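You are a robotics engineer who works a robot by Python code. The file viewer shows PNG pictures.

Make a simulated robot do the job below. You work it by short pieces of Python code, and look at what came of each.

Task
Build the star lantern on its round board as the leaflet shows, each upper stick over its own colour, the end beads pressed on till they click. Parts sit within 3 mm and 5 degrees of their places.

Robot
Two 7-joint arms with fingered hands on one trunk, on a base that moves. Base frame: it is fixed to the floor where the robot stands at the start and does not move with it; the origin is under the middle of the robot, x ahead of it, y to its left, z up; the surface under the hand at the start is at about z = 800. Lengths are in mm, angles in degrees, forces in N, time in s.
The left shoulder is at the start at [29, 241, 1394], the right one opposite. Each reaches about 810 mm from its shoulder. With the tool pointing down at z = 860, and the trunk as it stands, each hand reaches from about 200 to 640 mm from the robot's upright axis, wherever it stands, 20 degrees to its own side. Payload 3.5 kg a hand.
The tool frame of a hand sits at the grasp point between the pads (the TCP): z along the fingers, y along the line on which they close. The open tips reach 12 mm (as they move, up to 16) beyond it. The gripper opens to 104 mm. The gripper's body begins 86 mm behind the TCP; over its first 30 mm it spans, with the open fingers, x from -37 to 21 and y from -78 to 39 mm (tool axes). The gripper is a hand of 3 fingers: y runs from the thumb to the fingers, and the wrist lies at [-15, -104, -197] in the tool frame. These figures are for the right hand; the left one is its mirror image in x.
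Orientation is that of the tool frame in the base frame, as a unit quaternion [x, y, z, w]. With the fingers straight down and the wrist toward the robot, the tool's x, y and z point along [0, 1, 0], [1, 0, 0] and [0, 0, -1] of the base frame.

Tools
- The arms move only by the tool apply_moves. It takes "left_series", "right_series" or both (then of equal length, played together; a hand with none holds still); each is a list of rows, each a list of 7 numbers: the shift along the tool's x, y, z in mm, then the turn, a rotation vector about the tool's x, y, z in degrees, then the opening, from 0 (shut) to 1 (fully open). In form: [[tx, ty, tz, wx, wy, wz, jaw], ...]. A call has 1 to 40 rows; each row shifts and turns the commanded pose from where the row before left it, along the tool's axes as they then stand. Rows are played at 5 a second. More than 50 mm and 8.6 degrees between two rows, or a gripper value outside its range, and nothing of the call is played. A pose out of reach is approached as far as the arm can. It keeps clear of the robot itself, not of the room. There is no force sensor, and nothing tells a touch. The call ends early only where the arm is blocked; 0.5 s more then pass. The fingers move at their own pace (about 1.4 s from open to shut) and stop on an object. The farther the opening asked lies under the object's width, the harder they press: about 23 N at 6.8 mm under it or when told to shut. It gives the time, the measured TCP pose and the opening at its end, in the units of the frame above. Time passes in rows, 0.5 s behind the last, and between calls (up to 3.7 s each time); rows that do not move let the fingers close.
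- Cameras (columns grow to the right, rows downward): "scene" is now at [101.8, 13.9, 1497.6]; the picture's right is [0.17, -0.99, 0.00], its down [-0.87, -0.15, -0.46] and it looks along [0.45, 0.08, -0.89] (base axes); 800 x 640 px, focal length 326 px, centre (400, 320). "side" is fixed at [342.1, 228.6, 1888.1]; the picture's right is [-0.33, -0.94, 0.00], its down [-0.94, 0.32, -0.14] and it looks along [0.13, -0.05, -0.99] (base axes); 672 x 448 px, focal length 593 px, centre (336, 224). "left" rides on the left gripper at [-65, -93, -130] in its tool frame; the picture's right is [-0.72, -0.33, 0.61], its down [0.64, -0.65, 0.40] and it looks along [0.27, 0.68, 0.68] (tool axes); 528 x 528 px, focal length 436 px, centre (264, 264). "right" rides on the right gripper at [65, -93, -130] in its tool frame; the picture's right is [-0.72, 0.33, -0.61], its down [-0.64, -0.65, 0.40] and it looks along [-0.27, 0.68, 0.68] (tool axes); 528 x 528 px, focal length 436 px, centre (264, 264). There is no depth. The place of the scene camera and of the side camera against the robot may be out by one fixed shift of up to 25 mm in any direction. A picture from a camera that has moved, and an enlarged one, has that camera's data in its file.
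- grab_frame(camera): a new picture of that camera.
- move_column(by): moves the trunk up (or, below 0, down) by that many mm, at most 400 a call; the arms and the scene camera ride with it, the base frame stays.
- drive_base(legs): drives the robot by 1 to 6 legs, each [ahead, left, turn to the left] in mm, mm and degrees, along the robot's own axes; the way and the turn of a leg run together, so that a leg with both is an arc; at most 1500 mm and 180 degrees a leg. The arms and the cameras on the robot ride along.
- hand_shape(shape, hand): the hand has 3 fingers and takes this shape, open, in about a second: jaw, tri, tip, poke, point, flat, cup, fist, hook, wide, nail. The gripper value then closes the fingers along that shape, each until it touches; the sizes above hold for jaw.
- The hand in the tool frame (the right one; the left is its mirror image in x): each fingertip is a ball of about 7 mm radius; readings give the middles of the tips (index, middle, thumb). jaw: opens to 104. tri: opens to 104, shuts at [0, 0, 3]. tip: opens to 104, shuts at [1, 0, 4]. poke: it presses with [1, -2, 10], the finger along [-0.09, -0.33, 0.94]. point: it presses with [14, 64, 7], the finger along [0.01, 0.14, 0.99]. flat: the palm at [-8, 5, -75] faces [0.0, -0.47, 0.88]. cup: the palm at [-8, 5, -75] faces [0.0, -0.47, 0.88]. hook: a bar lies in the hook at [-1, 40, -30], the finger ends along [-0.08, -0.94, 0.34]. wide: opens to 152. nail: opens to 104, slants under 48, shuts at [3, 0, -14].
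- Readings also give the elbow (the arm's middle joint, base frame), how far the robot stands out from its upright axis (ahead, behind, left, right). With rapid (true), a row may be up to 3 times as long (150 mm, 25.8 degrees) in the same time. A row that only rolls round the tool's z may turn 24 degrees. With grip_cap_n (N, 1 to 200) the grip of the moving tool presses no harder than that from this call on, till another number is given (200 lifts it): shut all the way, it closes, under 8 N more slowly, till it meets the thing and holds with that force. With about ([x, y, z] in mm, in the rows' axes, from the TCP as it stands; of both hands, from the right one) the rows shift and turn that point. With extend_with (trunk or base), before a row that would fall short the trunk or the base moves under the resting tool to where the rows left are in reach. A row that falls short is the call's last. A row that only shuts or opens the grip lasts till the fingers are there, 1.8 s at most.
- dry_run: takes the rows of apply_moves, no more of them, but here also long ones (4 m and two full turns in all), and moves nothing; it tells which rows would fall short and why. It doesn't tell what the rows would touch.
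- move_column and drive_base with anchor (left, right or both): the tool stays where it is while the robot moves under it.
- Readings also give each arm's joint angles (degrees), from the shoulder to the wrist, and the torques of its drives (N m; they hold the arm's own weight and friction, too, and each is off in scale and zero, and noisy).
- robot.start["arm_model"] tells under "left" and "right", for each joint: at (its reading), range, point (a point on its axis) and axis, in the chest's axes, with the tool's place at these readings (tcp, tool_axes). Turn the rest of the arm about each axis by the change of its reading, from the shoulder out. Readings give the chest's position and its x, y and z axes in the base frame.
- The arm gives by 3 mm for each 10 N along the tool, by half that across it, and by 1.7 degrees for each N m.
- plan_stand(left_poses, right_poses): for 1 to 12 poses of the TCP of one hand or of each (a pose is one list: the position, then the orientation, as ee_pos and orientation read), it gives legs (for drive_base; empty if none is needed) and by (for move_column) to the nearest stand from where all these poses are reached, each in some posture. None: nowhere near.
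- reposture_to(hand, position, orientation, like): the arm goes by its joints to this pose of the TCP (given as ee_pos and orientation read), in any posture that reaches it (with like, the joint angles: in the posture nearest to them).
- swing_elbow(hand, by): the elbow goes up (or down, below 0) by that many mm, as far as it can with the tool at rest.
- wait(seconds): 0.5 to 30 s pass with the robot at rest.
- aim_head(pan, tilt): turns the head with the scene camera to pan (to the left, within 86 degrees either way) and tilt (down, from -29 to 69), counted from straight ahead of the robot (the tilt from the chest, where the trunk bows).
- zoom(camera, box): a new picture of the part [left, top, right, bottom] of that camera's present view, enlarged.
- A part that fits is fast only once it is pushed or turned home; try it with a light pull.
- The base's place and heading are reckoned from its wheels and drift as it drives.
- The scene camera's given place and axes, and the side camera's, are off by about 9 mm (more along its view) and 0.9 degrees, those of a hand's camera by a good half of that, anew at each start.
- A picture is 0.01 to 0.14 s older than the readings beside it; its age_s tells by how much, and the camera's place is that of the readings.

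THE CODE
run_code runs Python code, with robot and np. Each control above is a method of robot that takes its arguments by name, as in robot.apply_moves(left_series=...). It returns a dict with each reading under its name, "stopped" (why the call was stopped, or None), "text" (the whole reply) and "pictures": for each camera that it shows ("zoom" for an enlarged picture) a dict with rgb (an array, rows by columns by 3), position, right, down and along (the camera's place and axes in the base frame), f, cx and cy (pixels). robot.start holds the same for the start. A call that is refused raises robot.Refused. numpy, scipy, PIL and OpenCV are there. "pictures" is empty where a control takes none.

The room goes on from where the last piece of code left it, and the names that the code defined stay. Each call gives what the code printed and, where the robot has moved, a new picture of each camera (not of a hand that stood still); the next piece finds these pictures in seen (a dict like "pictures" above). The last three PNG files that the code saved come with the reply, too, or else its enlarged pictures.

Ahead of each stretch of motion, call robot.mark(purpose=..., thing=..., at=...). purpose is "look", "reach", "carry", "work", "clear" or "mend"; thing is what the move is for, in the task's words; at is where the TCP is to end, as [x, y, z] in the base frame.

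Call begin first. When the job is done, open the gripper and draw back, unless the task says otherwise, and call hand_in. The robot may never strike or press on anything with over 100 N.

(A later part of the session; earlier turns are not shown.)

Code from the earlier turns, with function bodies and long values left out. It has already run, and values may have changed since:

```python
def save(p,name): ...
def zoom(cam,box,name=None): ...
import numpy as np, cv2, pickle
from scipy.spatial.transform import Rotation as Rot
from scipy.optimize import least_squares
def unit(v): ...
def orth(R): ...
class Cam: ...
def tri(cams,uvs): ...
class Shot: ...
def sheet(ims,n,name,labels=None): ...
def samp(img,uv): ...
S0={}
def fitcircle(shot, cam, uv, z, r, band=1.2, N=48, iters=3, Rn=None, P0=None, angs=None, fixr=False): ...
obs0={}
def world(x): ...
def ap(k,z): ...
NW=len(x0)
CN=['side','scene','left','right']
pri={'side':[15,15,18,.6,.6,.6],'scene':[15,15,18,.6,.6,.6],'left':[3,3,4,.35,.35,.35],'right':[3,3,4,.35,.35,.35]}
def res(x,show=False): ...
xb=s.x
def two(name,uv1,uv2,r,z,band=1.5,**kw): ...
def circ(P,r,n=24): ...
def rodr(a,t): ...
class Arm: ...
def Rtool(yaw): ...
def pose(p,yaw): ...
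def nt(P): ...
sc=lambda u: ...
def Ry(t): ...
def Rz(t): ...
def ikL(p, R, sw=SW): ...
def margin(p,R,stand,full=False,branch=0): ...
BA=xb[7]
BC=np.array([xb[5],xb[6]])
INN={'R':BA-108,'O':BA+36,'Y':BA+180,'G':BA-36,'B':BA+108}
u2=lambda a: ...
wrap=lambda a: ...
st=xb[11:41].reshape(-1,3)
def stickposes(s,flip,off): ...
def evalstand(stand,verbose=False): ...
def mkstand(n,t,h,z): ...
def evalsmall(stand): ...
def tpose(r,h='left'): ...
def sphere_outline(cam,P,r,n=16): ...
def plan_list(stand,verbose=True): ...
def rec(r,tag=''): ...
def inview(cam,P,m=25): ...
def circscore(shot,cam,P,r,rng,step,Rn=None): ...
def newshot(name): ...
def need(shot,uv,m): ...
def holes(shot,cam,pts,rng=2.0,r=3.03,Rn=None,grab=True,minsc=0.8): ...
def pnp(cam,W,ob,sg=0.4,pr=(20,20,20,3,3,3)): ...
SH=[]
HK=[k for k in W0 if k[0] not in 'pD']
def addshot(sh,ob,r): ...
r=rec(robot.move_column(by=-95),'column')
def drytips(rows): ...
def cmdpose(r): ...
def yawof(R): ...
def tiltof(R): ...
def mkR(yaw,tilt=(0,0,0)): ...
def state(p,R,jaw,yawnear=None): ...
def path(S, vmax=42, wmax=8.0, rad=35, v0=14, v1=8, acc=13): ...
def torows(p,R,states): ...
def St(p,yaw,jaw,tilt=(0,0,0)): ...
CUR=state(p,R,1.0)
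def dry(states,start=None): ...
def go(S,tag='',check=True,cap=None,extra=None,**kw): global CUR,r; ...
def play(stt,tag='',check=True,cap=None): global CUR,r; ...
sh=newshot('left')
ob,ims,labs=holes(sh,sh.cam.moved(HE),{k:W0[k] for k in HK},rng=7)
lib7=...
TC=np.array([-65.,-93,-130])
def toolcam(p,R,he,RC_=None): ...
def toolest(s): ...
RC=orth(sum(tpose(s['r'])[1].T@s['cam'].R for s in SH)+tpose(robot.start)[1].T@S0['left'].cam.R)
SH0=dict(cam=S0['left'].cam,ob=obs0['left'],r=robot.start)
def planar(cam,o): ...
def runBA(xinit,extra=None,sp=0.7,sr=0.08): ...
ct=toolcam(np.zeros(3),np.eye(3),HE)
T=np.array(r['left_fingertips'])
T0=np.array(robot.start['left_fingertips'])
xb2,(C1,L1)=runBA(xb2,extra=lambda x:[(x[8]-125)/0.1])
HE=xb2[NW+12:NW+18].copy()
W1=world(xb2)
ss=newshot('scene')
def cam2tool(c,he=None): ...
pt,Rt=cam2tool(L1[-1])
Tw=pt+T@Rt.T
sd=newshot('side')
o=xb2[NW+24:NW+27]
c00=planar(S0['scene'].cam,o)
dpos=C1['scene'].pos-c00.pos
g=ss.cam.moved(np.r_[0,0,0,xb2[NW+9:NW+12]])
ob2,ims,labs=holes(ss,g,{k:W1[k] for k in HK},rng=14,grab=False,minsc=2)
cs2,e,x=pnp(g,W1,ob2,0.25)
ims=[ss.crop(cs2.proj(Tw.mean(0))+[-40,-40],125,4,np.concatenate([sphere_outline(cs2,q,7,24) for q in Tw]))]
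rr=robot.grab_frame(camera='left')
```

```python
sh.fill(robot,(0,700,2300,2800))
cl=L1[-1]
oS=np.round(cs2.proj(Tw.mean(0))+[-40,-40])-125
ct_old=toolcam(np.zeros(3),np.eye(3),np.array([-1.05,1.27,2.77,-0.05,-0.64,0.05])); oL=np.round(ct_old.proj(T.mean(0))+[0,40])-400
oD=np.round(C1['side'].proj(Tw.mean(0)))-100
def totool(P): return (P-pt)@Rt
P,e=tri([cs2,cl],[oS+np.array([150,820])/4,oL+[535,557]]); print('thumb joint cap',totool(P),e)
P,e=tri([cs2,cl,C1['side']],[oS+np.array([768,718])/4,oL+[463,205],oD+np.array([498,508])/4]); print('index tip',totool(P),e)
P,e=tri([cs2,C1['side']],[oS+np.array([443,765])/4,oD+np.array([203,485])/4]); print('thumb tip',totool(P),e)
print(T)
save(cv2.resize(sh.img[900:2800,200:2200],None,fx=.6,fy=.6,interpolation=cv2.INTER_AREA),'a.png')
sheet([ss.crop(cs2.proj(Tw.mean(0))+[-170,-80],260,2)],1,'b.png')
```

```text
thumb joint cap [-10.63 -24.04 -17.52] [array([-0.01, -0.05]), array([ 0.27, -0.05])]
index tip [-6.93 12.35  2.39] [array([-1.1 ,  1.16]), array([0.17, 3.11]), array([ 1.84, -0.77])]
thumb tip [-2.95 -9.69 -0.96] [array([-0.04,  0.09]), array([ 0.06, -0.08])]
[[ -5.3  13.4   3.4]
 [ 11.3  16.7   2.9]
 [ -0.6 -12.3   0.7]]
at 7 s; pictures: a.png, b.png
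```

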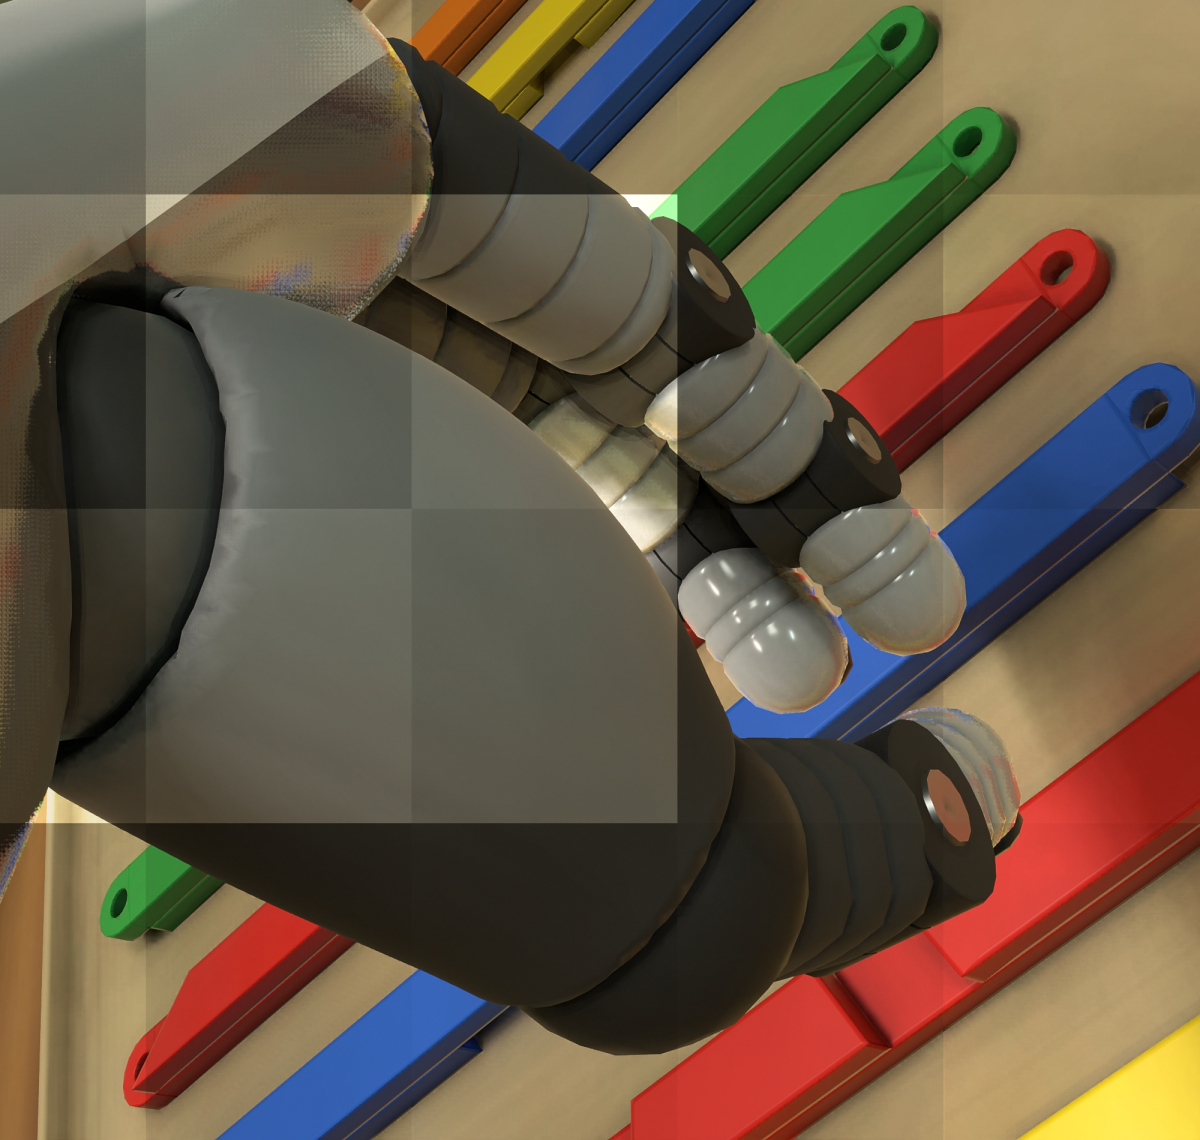

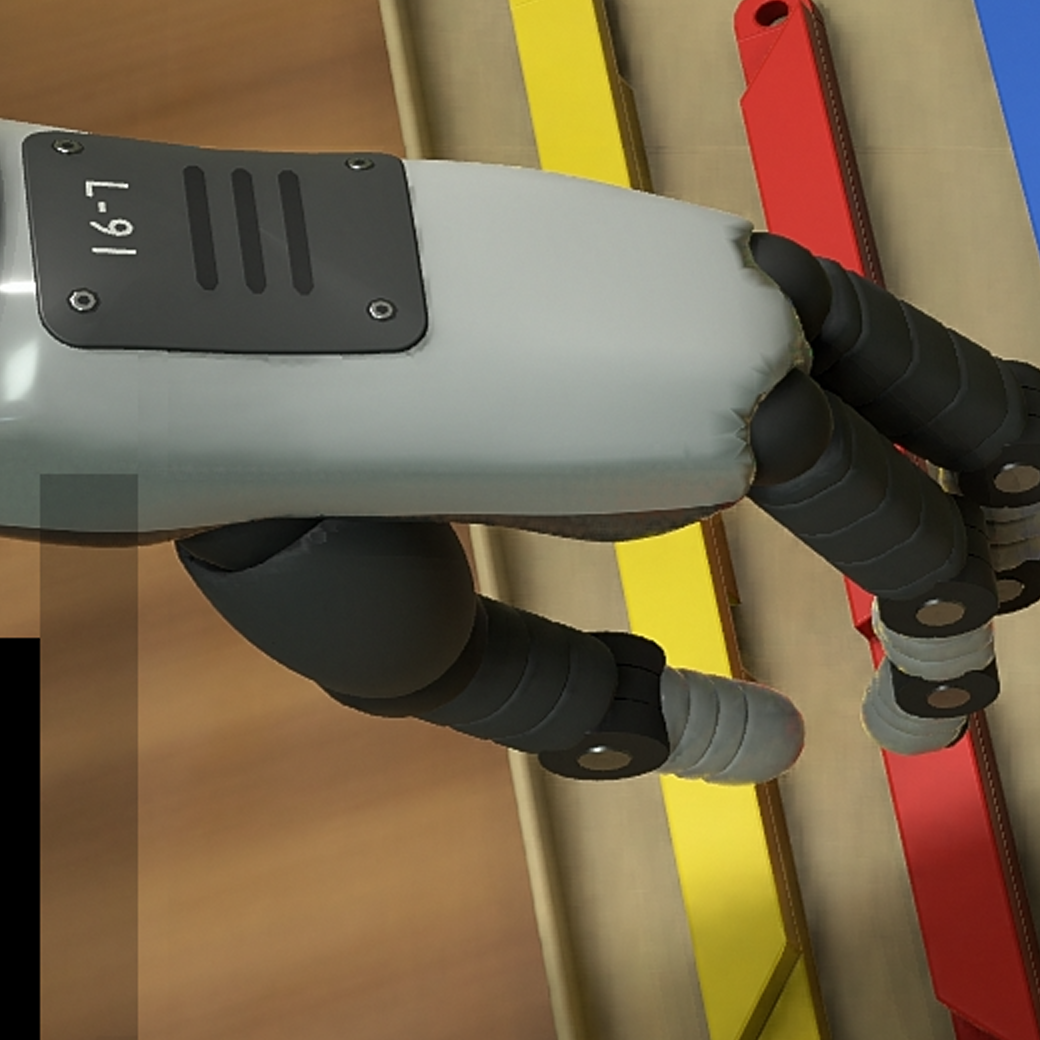

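```python
camT=toolcam(np.zeros(3),np.eye(3),HE).pos+[2,-0.8,1.3]
def extra(x): return np.r_[(x[8]-125)/0.1,(toolcam(np.zeros(3),np.eye(3),x[NW+12:NW+18]).pos-camT)/[0.7,0.8,0.9]]
def refit():
    global xb2,C1,L1,HE,W1,BA,BC,INN,st,ZT,ZB
    xb2,(C1,L1)=runBA(xb2,extra=extra)
    HE=xb2[NW+12:NW+18].copy(); W1=world(xb2)
    BA=xb2[7]; BC=xb2[5:7].copy(); INN={'R':BA-108,'O':BA+36,'Y':BA+180,'G':BA-36,'B':BA+108}; st=xb2[11:41].reshape(-1,3); ZT=xb2[1]-10; ZB=xb2[9]
refit(); print(toolcam(np.zeros(3),np.eye(3),HE).pos,camT)
p,yaw,P,Y=stickposes('R1',1,-60); print(p,yaw,ZT)
robot.mark(purpose="reach",thing="red stick",at=[*p,ZT+10.5])
go([St([*p,ZT+25],yaw,.28)],'nearR1',extra=[St([*p,ZT+25],yaw,.28)])
sh=newshot('left')
ob,ims,labs=holes(sh,sh.cam.moved(HE),{k:W1[k] for k in HK},rng=4)
c,e,x=pnp(sh.cam.moved(HE),W1,ob); print(e,x); pt,Rt=cam2tool(c); print(pt,yawof(Rt),tiltof(Rt))
```

```text
rms 0.4711315550824289
[808.93 813.95 838.96 819.11 237.76 559.15 431.14 -16.21 125.   814.86 880.68] 
 [0.97 0.97 0.97 1.02 0.19 1.62 0.85 0.18 0.1  1.01 0.98]
HE [-1.21  3.04  3.52  0.07 -0.56  0.16] [0.73 0.72 0.74 0.11 0.08 0.12] odo [-0.36 -0.02 -0.32]
[[-0.05 -0.11  0.06  0.04 -0.01  0.02]
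 [ 0.66  0.35 -0.11  0.03  0.01  0.  ]
 [-0.3  -0.57  0.49 -0.06  0.05  0.07]
 [-0.28  0.18 -0.42 -0.03 -0.05 -0.09]]
[ -61.23  -92.18 -127.13] [ -60.67  -92.37 -126.96]
[529.72  47.56] -101.59238308391878 803.9504943201813
nearR1 (4 rows) t 7.9 stop None pos [529.9, 45.8, 828.4] q [0.995, -0.103, -0.001, -0.001] w 27.9 
   J [-12.9, 43.0, 9.6, 93.8, 79.2, -67.4, -70.8] elbow [346.1, 305.3, 1079.7] chest [39.0, -23.9, 1299.2] 
   tips [[-5.8, 20.7, 4.0], [10.9, 22.0, 3.6], [-0.2, -21.6, 2.4]] tq [2.54, 6.0, 4.37, 3.56, 0.51, 0.35, 0.03]
   cmd [ 529.72   47.56  828.95 -101.59    0.      0.      0.      0.28] err [ 0.18 -1.76 -0.55] [ 0.13  0.1  -0.23]
    ["left joints allow a turn about the tool's z of: [140.0, -90.0]"]
{'Y1n': array([-0.3, -0.1]), 'R1n': array([1. , 0.3]), 'B1f': array([-0.1, -0.1]), 'B1n': array([-0.2, -0.2]), 'R2n': array([0.6, 0.2]), 'G1n': array([ 0.6, -0.2]), 'G2n': array([ 0.2, -0. ]), 'B2n': array([-0.4,  0.1]), 'O1n': array([-0.3,  0. ]), 'S2': array([-0.1, -0.1]), 'S3': array([-0.1, -0.1])} [ 1.34  0.45 -0.7   0.07 -0.04  0.01]
[529.84  46.49 828.37] -101.67079368211816 [0.16 0.14 0.  ]
at 8 s; pictures: scene, left, side, 271_zoom.png, 272_zoom.png, 273_zoom.png
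```

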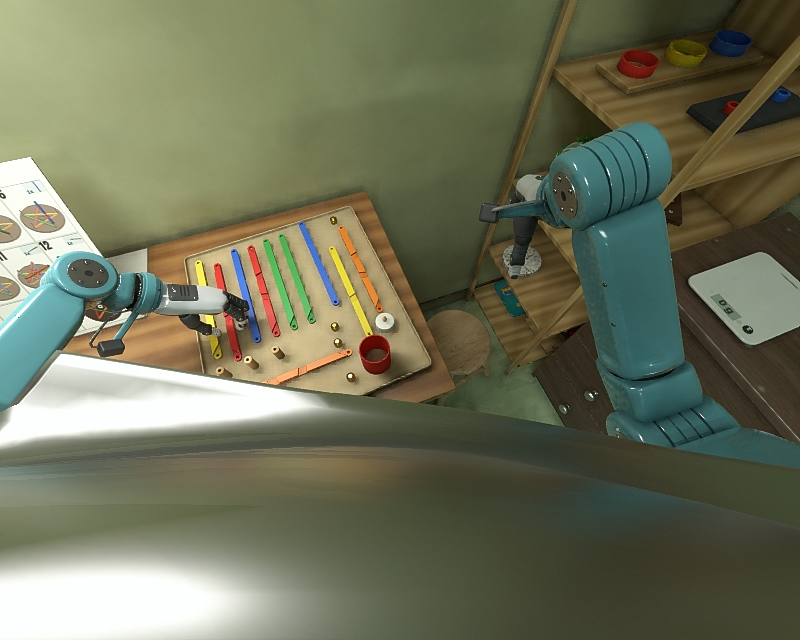

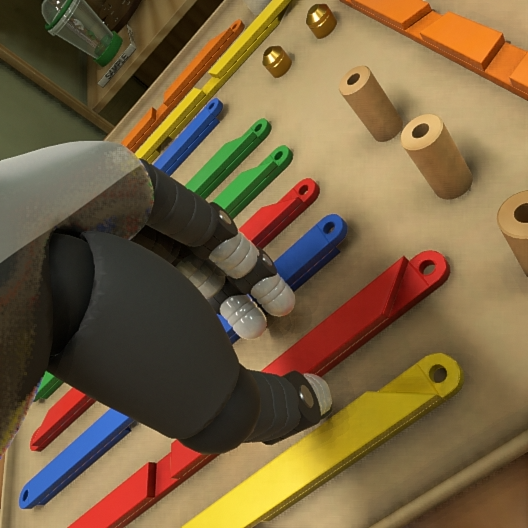

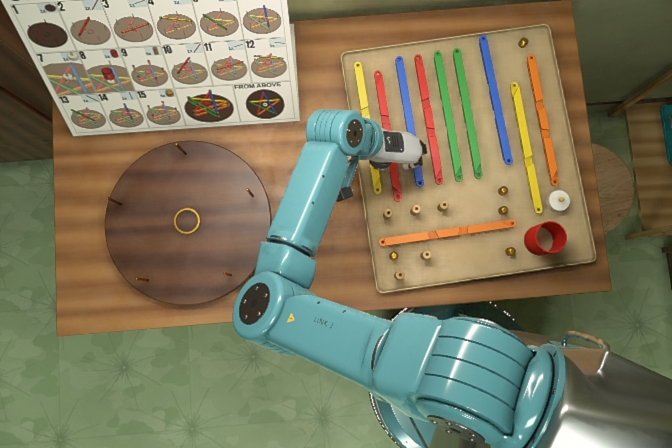

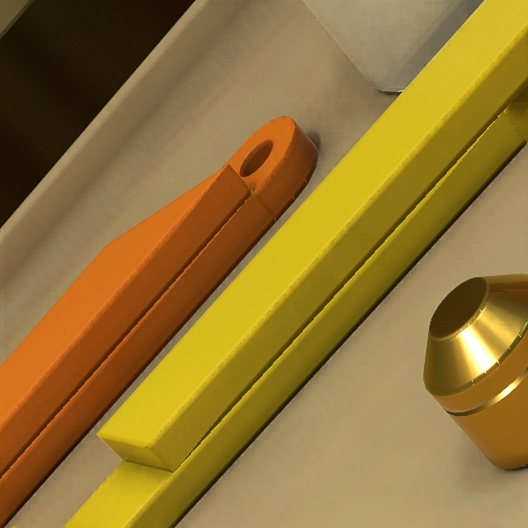

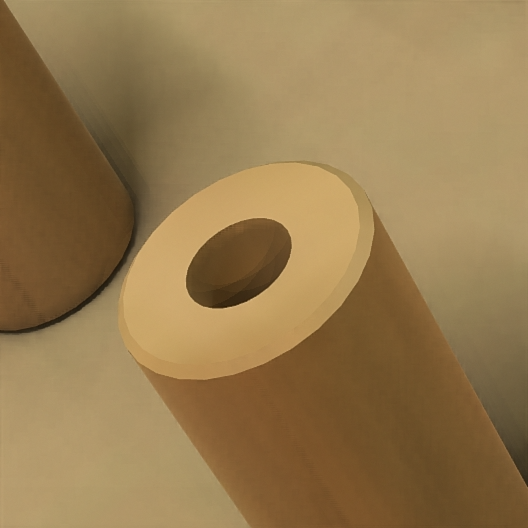

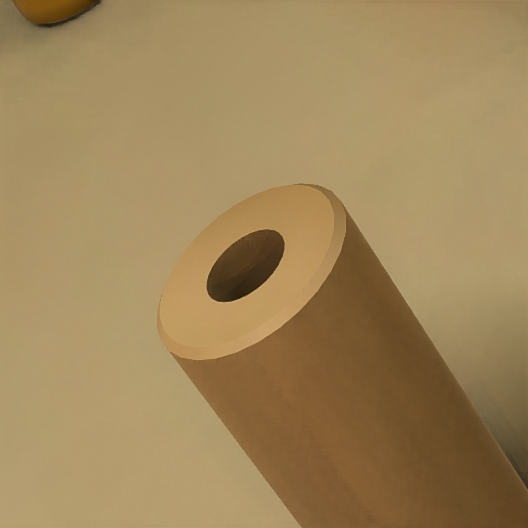

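```python
addshot(sh,ob,r)
robot.mark(purpose="reach",thing="red stick",at=[*p,ZT+11])
play([St([*p,ZT+z],yaw,j) for z,j in ((23,.21),(18,.21),(13,.21),(11,.21),(11,.21),(11,0),(11,0))],'graspR1')
def look_tray(names=None,rng=3,png='a.png'):
    global sh,ob,cl,pt,Rt
    sh=newshot('left')
    ob,ims,labs=holes(sh,sh.cam.moved(HE),{k:W1[k] for k in (names or HK)},rng=rng)
    cl,e,x=pnp(sh.cam.moved(HE),W1,ob); print({k:v.tolist() for k,v in e.items() if np.abs(v).max()>1},len(e),x); pt,Rt=cam2tool(cl); print('tool',pt,yawof(Rt),tiltof(Rt),'vs cmd',pt-CUR[:3],wrap(yawof(Rt)-CUR[3]))
    return ims,labs
ims,labs=look_tray([k for k in HK if k[:2]!='R1'])
ss=newshot('scene'); u=cs2.proj(pt); ss.tile(robot,*u)
sh.fill(robot,(1200,1600,2200,2600))
sheet([ss.crop(u,125,3),sh.crop((1700,2100),500,.75)],2,'a.png')
```

```text
graspR1 (7 rows) t 9.8 stop None pos [530.0, 43.9, 816.5] q [0.995, -0.102, 0.0, 0.002] w 16.6 
   J [-11.8, 42.0, 8.4, 91.3, 79.1, -66.5, -72.9] elbow [340.8, 301.5, 1077.1] chest [38.5, -24.7, 1299.6] 
   tips [[-5.4, 17.6, 4.8], [11.0, 9.8, 5.3], [0.4, -17.7, 3.3]] tq [0.54, 6.05, 3.67, 1.08, -0.66, -0.11, -0.08]
   cmd [ 529.72   47.56  814.95 -101.59    0.      0.      0.      0.  ] err [ 0.28 -3.66  1.55] [-0.23  0.02 -0.11]
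    ["left joints allow a turn about the tool's z of: [140.0, -90.0]"]
{} 9 [ 0.06  0.17 -0.59 -0.06  0.03 -0.06]
tool [530.52  44.29 816.79] -101.73138898311181 [-0.17  0.01  0.  ] vs cmd [ 0.8  -3.27  1.84] -0.1390058991930232
at 10 s; pictures: scene, left, side, a.png
```

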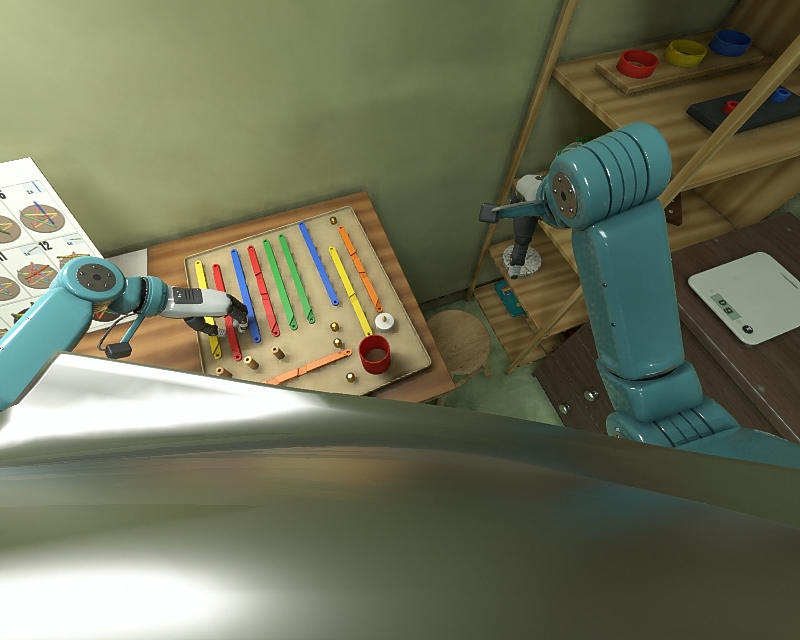

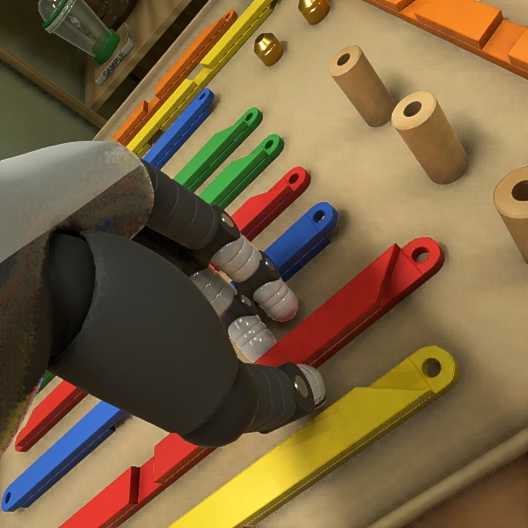

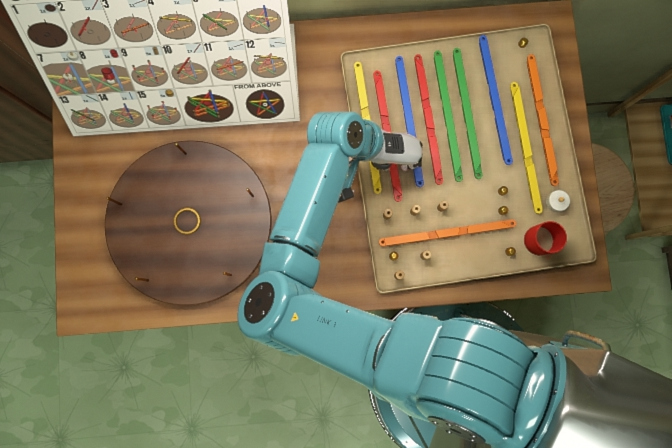

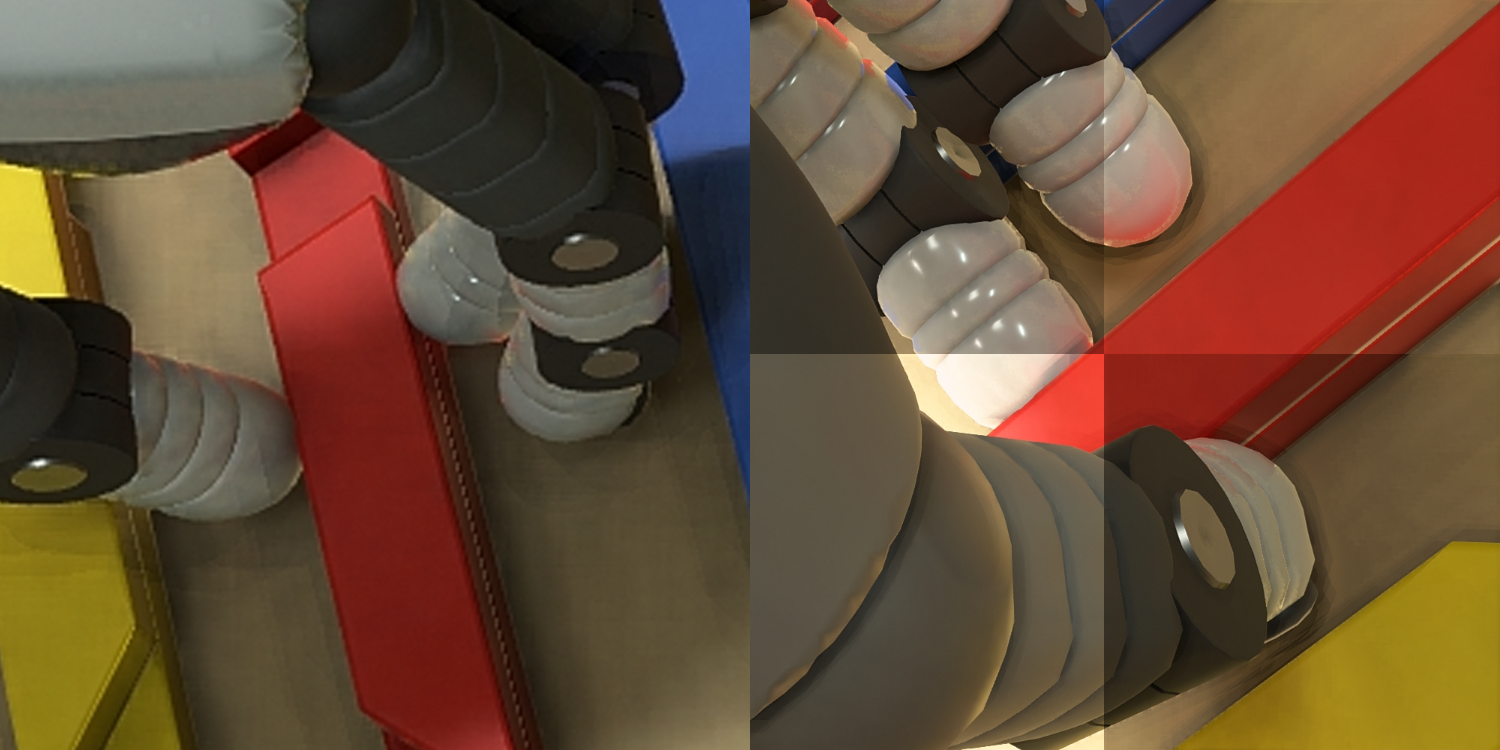

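```python
robot.mark(purpose="reach",thing="red stick",at=[*p,ZT+13.6])
play([St([*p,ZT+13.6],yaw,0)]*3,'easeR1')
ims,labs=look_tray([k for k in HK if k[:2]!='R1'])
ss=newshot('scene'); u=cs2.proj(pt); ss.tile(robot,*u)
sh.fill(robot,(1200,1600,2200,2600))
sheet([ss.crop(u,125,3),sh.crop((1700,2100),500,.75)],2,'a.png')
```

```text
easeR1 (3 rows) t 10.7 stop None pos [530.7, 45.6, 817.0] q [0.995, -0.102, -0.001, -0.001] w 11.0 
   J [-11.9, 42.1, 8.4, 91.5, 78.8, -66.7, -72.5] elbow [343.1, 302.4, 1080.9] chest [38.9, -24.5, 1299.7] 
   tips [[-7.2, 12.0, 1.6], [13.3, 7.9, 5.0], [-1.9, -13.1, 2.4]] tq [3.21, 6.52, 4.39, 3.25, 0.6, 0.24, 0.03]
   cmd [ 529.72   47.56  817.55 -101.59    0.      0.      0.      0.  ] err [ 0.98 -1.96 -0.55] [ 0.13  0.1  -0.11]
    ["left joints allow a turn about the tool's z of: [140.0, -90.0]"]
{'Y1n': [0.1, 6.7], 'B1n': [-0.3, -4.5], 'R2n': [0.5, -2.1], 'G1n': [0.6, -1.1], 'O1n': [-0.5, 2.4], 'S2': [-1.9, -0.0], 'S3': [0.4, 2.2]} 9 [-0.62 -0.32 -1.76  0.06  0.28 -0.11]
tool [530.72  46.9  817.25] -101.72046778003795 [0.28 0.34 0.  ] vs cmd [ 1.01 -0.66 -0.3 ] -0.12808469611917417
at 11 s; pictures: scene, left, side, a.png
```

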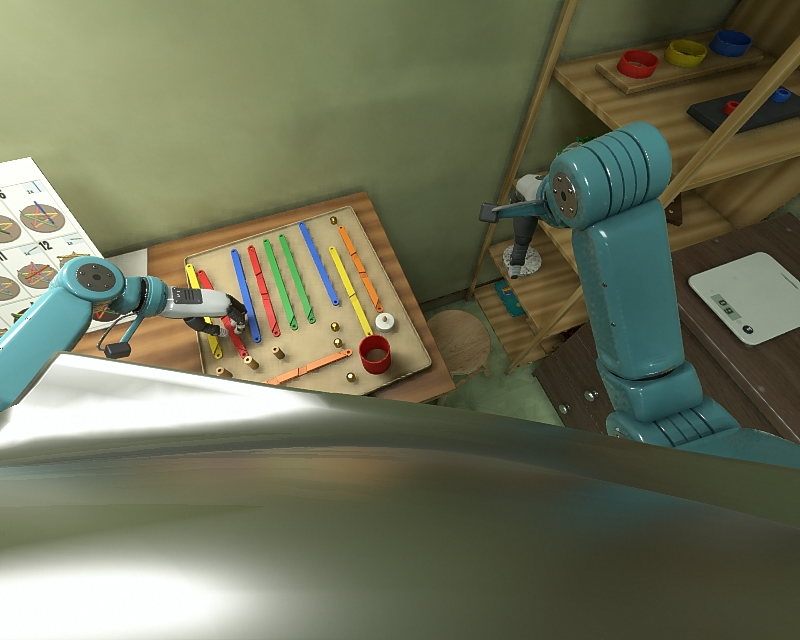

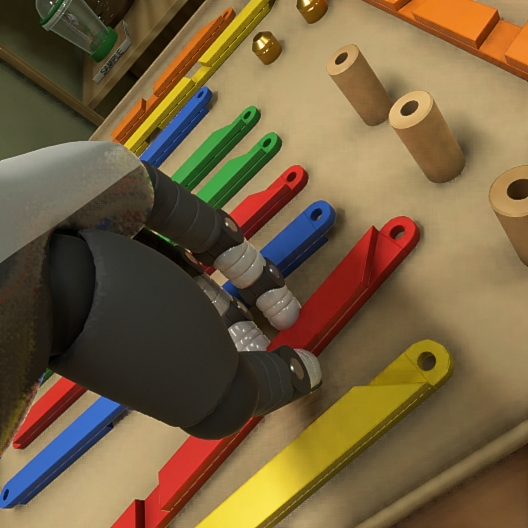

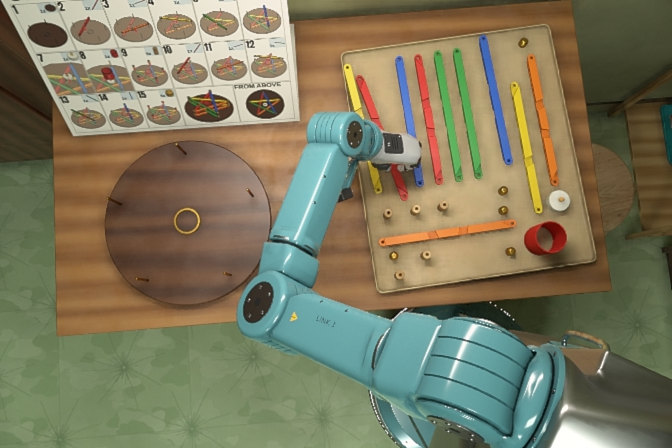

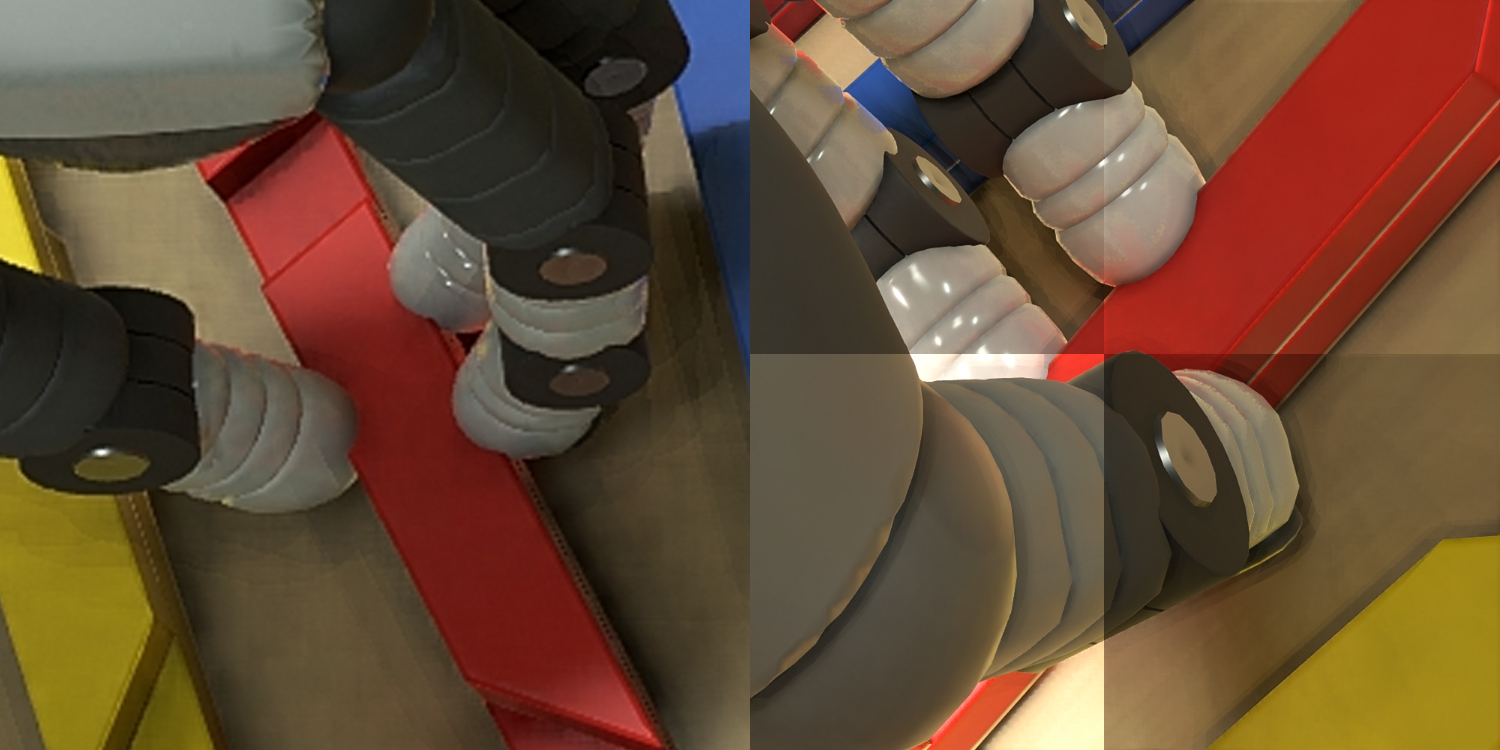

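```python
def findhole(shot,cam,uv,z,rng=3):
    P=cam.atz(np.array(uv,float),z); need(shot,cam.proj(P),150)
    Q,sc=circscore(shot,cam,P,3.03,rng,0.3); u,rr,e,pp=fitcircle(shot,cam,None,None,3.03,0.8,P0=Q); return u,rr,e,pp
ob.pop('Y1n'); cl,e,x=pnp(sh.cam.moved(HE),W1,ob); pt,Rt=cam2tool(cl); print(e,pt)
sd=newshot('side'); ims=[]
NEW={}
for k,uv in dict(Y1f=(347,67),Y1n=(379,190),R1f=(361,78),R1n=(405,197)).items():
    u,rr,e,pp=findhole(sd,C1['side'],np.array(uv)*6+3,W1[k][2],5); NEW[k]=C1['side'].atz(u,W1[k][2]); print(k,NEW[k],rr,e); ims.append(sd.crop(u,60,2,pp[::4]))
for k,uv in dict(Y1n=(427,361),R1n=(400,232)).items():
    u,rr,e,pp=findhole(sh,cl,np.array(uv)*6+3,W1[k][2]); print(k,cl.atz(u,W1[k][2]),tri([cl,C1['side']],[u,C1['side'].proj(NEW[k])]))
print([np.linalg.norm((NEW[s+'f']-NEW[s+'n'])[:2]) for s in('Y1','R1')])
sheet(ims,4,'a.png')
ct=toolcam(np.zeros(3),np.eye(3),HE)
for q in [(1295,512),(1300,535),(1255,570),(1205,590),(1190,458)]:
    uv=(np.array(q)-[750,0])/.75+[1200,1600]; d=ct.ray(uv)
    print(q,[ (ct.pos+d*(xx-ct.pos[0])/d[0]).round(1) for xx in (-10,-6.5,-2)])
sheet([sh.crop((1800,2250),250,2)],1,'b.png')
```

```text
{'B1n': array([-0.4, -0.1]), 'R2n': array([0.4, 0.3]), 'G1n': array([ 0.4, -0. ]), 'G2n': array([0., 0.]), 'B2n': array([-0.4, -0.1]), 'O1n': array([ 0., -0.]), 'S2': array([-0., -0.]), 'S3': array([-0.,  0.])} [530.4   45.96 816.65]
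Y1f [734.13  61.98 813.95] 2.94893944976586 0.03573448438699008
Y1n [497.82  87.9  808.93] 2.9878584754365525 0.02840095832799161
R1f [707.87  46.97 808.93] 3.0444460599075245 0.04934047697024083
R1n [469.74  47.47 808.93] 3.2877469297484625 0.0829310959401095
Y1n [497.69  87.88 808.93] (array([497.73,  87.95, 809.15]), [array([-1.04,  0.52]), array([0.01, 0.19])])
R1n [469.74  46.78 808.93] (array([469.75,  47.57, 809.87]), [array([ 2.26, -0.95]), array([ 0.05, -0.47])])
[np.float64(237.72213668521906), np.float64(238.12807404441918)]
(1295, 512) [array([-10. , -23.6,  -2.4]), array([ -6.5, -18.9,   6.2]), array([ -2. , -12.9,  17.1])]
(1300, 535) [array([-10. , -25.9,  -3.4]), array([ -6.5, -21.3,   5. ]), array([ -2. , -15.5,  15.9])]
(1255, 570) [array([-10. , -31.2, -13.3]), array([ -6.5, -27. ,  -5.5]), array([ -2. , -21.7,   4.5])]
(1205, 590) [array([-10. , -34.7, -21.6]), array([ -6.5, -30.7, -14.4]), array([ -2. , -25.7,  -5.1])]
(1190, 458) [array([-10. , -22.5, -15.3]), array([ -6.5, -17.8,  -7.6]), array([ -2. , -11.7,   2.2])]
at 11 s; pictures: a.png, b.png
```

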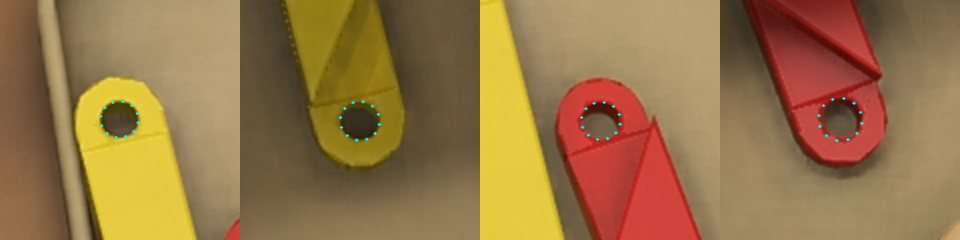

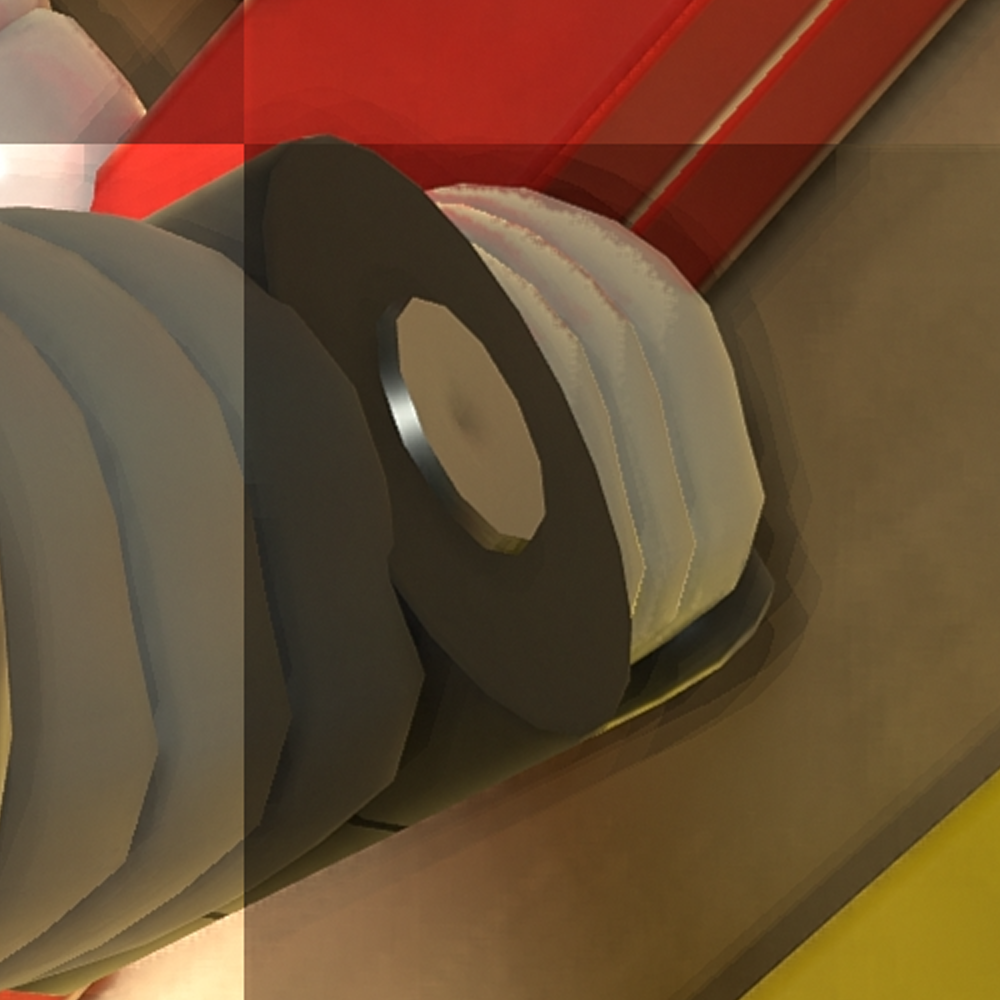

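```python
def tiltx(yaw,a): return Rtool(yaw)[:,0]*a
POS={k:v.copy() for k,v in W1.items()}
for k in ('Y1f','Y1n','R1f','R1n'): POS[k]=NEW[k]
GONE={'Y1f','Y1n','R1f','R1n'}
yaw=-90.05; p=np.array([528.2,48.4]); TL=-3
robot.mark(purpose="mend",thing="red stick",at=[*p,816.5])
a=CUR.copy(); a[7]=0.22
b=St([*p,816.6],yaw,.22,tiltx(yaw,TL)); m=(a+b)/2; m[2]=818
play([a,m,b,b],'regrip',cap=5)
ims,labs=look_tray([k for k in HK if k not in GONE])
ss=newshot('scene'); u=cs2.proj(pt); ss.tile(robot,*u)
sh.fill(robot,(1200,1600,2200,2600))
sheet([ss.crop(u,125,3),sh.crop((1700,2100),500,.75)],2,'a.png')
```

```text
regrip (4 rows) t 12.8 stop None pos [529.6, 48.4, 818.0] q [1.0, -0.001, 0.002, 0.025] w 24.5 
   J [-17.2, 37.7, 14.3, 95.1, 76.5, -61.1, -65.8] elbow [312.7, 308.6, 1069.9] chest [38.7, -24.5, 1300.2] 
   tips [[-6.6, 19.2, 4.4], [10.6, 19.0, 4.1], [1.3, -19.1, 2.9]] tq [1.39, 5.32, 2.87, 2.84, 0.44, -0.1, 0.02]
   cmd [528.2   48.4  816.6  -90.05  -3.     0.    -0.     0.22] err [1.4 0.  1.4] [ 0.14 -0.23 -0.06]
    ["left joints allow a turn about the tool's z of: [150.0, -80.0]"]
{} 8 [-0.51  0.07 -0.04 -0.1   0.01 -0.01]
tool [530.44  47.88 817.47] -90.2216969099608 [-2.82 -0.18  0.  ] vs cmd [ 2.24 -0.52  0.87] -0.171696909960815
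at 13 s; pictures: scene, left, side, a.png
```

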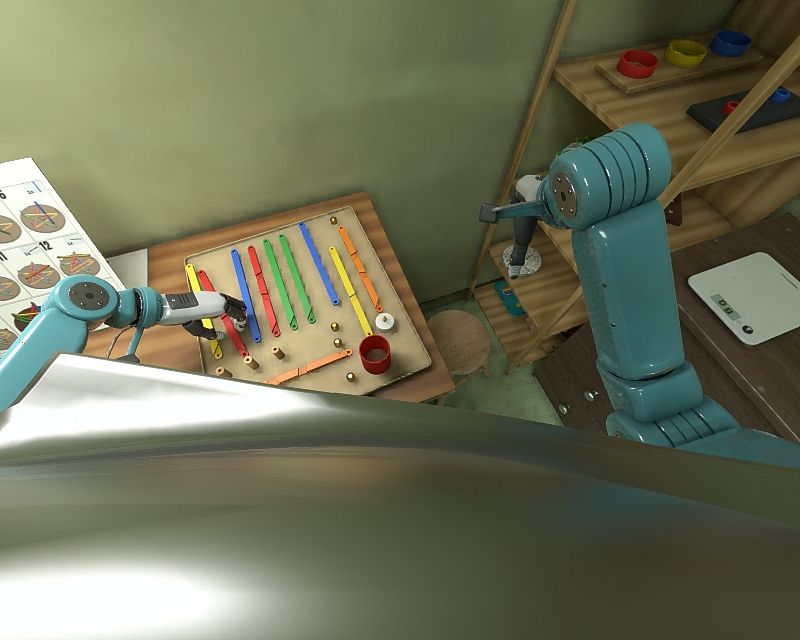

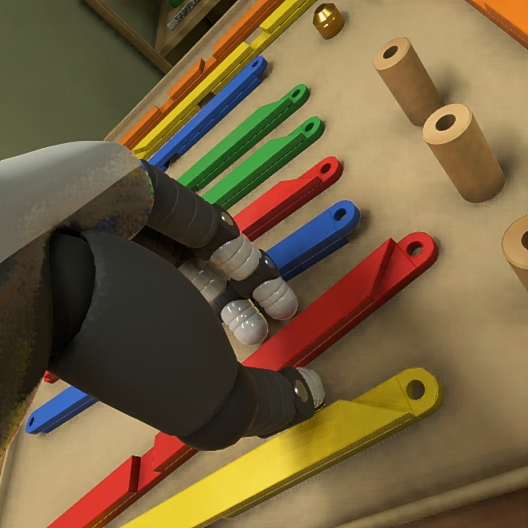

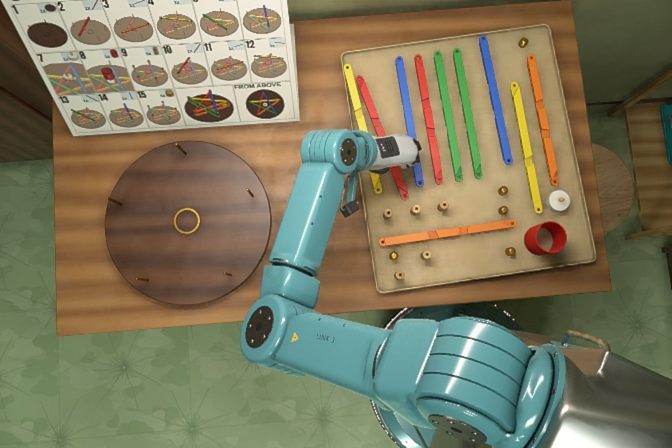

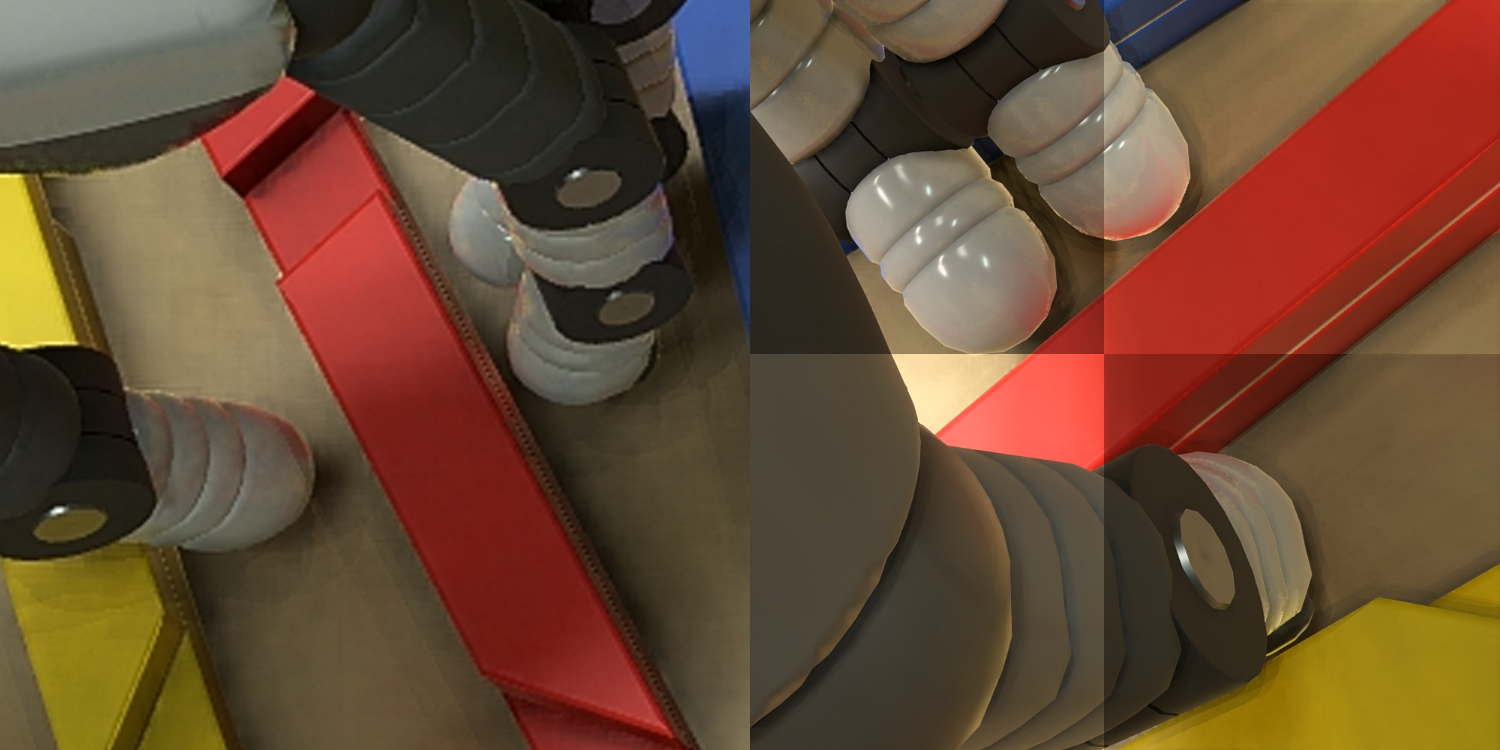

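```python
u_sc=u.copy()
ob2,ims,labs=holes(ss,cs2,{k:W1[k] for k in HK if k not in GONE and k[0]!='S'},rng=4,minsc=2)
cs2,e,x=pnp(cs2,W1,ob2,0.25); print(len(e),x,max(np.abs(v).max() for v in e.values()))
oS=np.round(u_sc)-125
def ballfit(sets,P0,r0=7):
    def f(x):
        o=[]
        for cam,uv in sets:
            d=cam.ray(np.array(uv)); v=x[:3]-cam.pos; o+=list(np.linalg.norm(np.cross(d,v),axis=1)-x[3])
        return o
    s=least_squares(f,np.r_[P0,r0]); return s.x,np.round(s.fun,2)
fl=lambda q:(np.array(q)-[750,0])/.75+[1200,1600]; fs=lambda q:np.array(q)/3+oS
print('index',ballfit([(cl,fl([(1190,172),(1182,203),(1158,228),(1118,240),(1083,232),(1181,133)])),(cs2,fs([(508,343),(517,380),(545,401),(585,404),(622,393),(645,370)]))],pt+[-6,-19,-4]))
print('middle',ballfit([(cl,fl([(1056,280),(1048,315),(1024,342),(985,352),(950,346),(920,322),(1046,243)])),(cs2,fs([(449,228),(458,258),(480,280),(508,288),(454,200)]))],pt+[10,-19,-4]))
print('thumb',ballfit([(cl,fl([(1310,580),(1300,515),(1275,478)])),(cs2,fs([(315,475),(305,515),(272,540),(230,551),(303,435),(275,413)]))],pt+[0,19,-4]))
print(pt+np.array(r['left_fingertips'])@Rt.T,ZT)
```

```text
14 [-1.82  0.89  0.23 -0.    0.08  0.17] 0.2
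index (array([523.74,  29.11, 814.38,   7.02]), array([-0.12,  0.08,  0.04, -0.05, -0.14, -0.37, -0.08,  0.27,  0.18, -0.2 ,  0.08,  0.31]))
middle (array([541.24,  28.86, 814.13,   6.99]), array([ 0.06,  0.17,  0.16, -0.17, -0.12, -0.03, -0.05, -0.  , -0.04,  0.01, -0.19,  0.21]))
thumb (array([531.25,  66.59, 813.05,   8.05]), array([ 0.03, -0.09,  0.06, -0.11,  0.16, -0.1 ,  0.03,  0.06, -0.03]))
[[523.78  28.51 814.  ]
 [540.98  28.67 814.35]
 [531.82  66.81 813.64]] 803.9504943201813
at 13 s; pictures: 355_zoom.png, 356_zoom.png, 357_zoom.png
```

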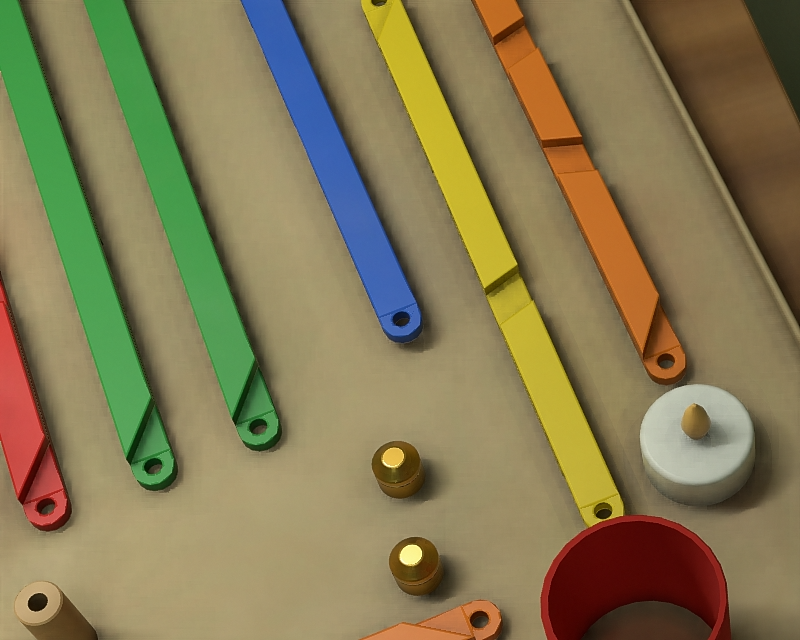

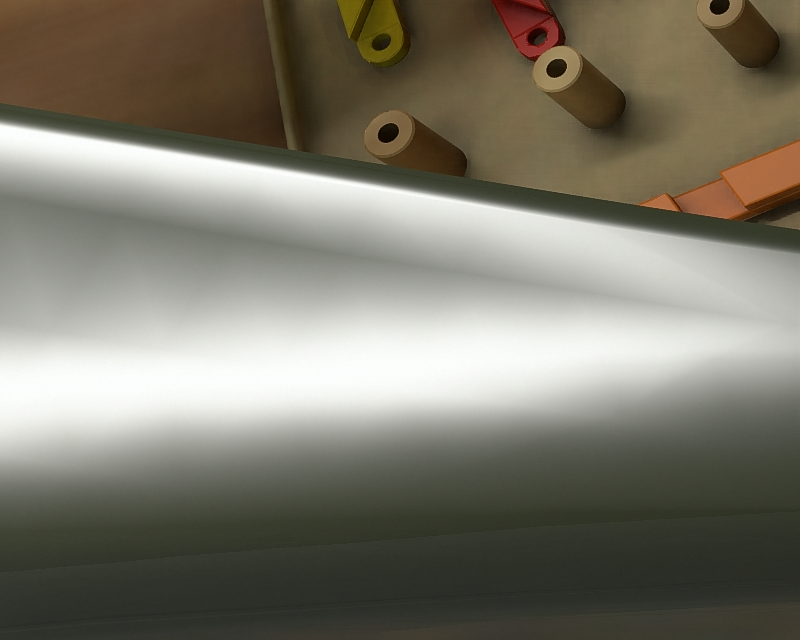

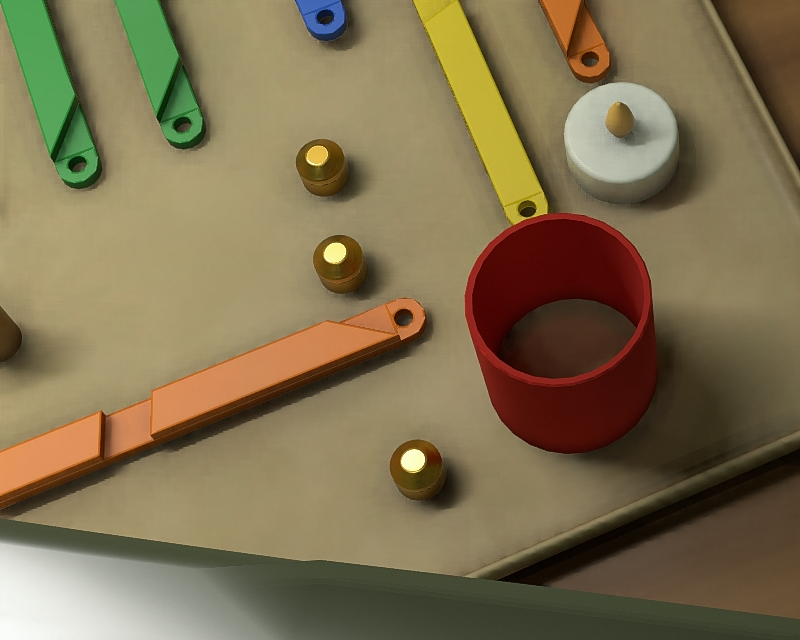

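```python
robot.mark(purpose="mend",thing="red stick",at=[*p,817])
b=St([*p,817.4],yaw,.22); c_=b.copy(); c_[7]=0
play([b,b,c_,c_,c_],'regrip2',cap=6)
ims,labs=look_tray([k for k in HK if k not in GONE])
ss=newshot('scene'); u=cs2.proj(pt); ss.tile(robot,*u)
sh.fill(robot,(1200,1600,2200,2600))
sheet([ss.crop(u,125,3),sh.crop((1700,2100),500,.75)],2,'a.png')
```

```text
regrip2 (5 rows) t 14.8 stop None pos [528.7, 47.0, 818.8] q [1.0, 0.002, 0.001, -0.001] w 8.5 
   J [-16.8, 38.6, 12.8, 96.6, 72.8, -61.5, -61.3] elbow [320.8, 310.5, 1072.1] chest [38.8, -24.5, 1300.1] 
   tips [[-5.8, 11.2, 5.0], [10.7, 12.2, 4.0], [-0.1, -14.8, 2.8]] tq [2.04, 5.82, 4.0, 3.42, 0.5, 0.35, 0.01]
   cmd [528.2   48.4  817.4  -90.05   0.     0.     0.     0.  ] err [ 0.5 -1.4  1.4] [ 0.11 -0.11  0.28]
    ["left joints allow a turn about the tool's z of: [160.0, -80.0]"]
{} 7 [ 0.37 -1.96 -0.35 -0.01  0.04 -0.12]
tool [529.56  48.5  817.05] -89.78363191294264 [ 0.16 -0.01 -0.  ] vs cmd [ 1.36  0.1  -0.35] 0.2663680870573444
at 15 s; pictures: scene, left, side, a.png
```

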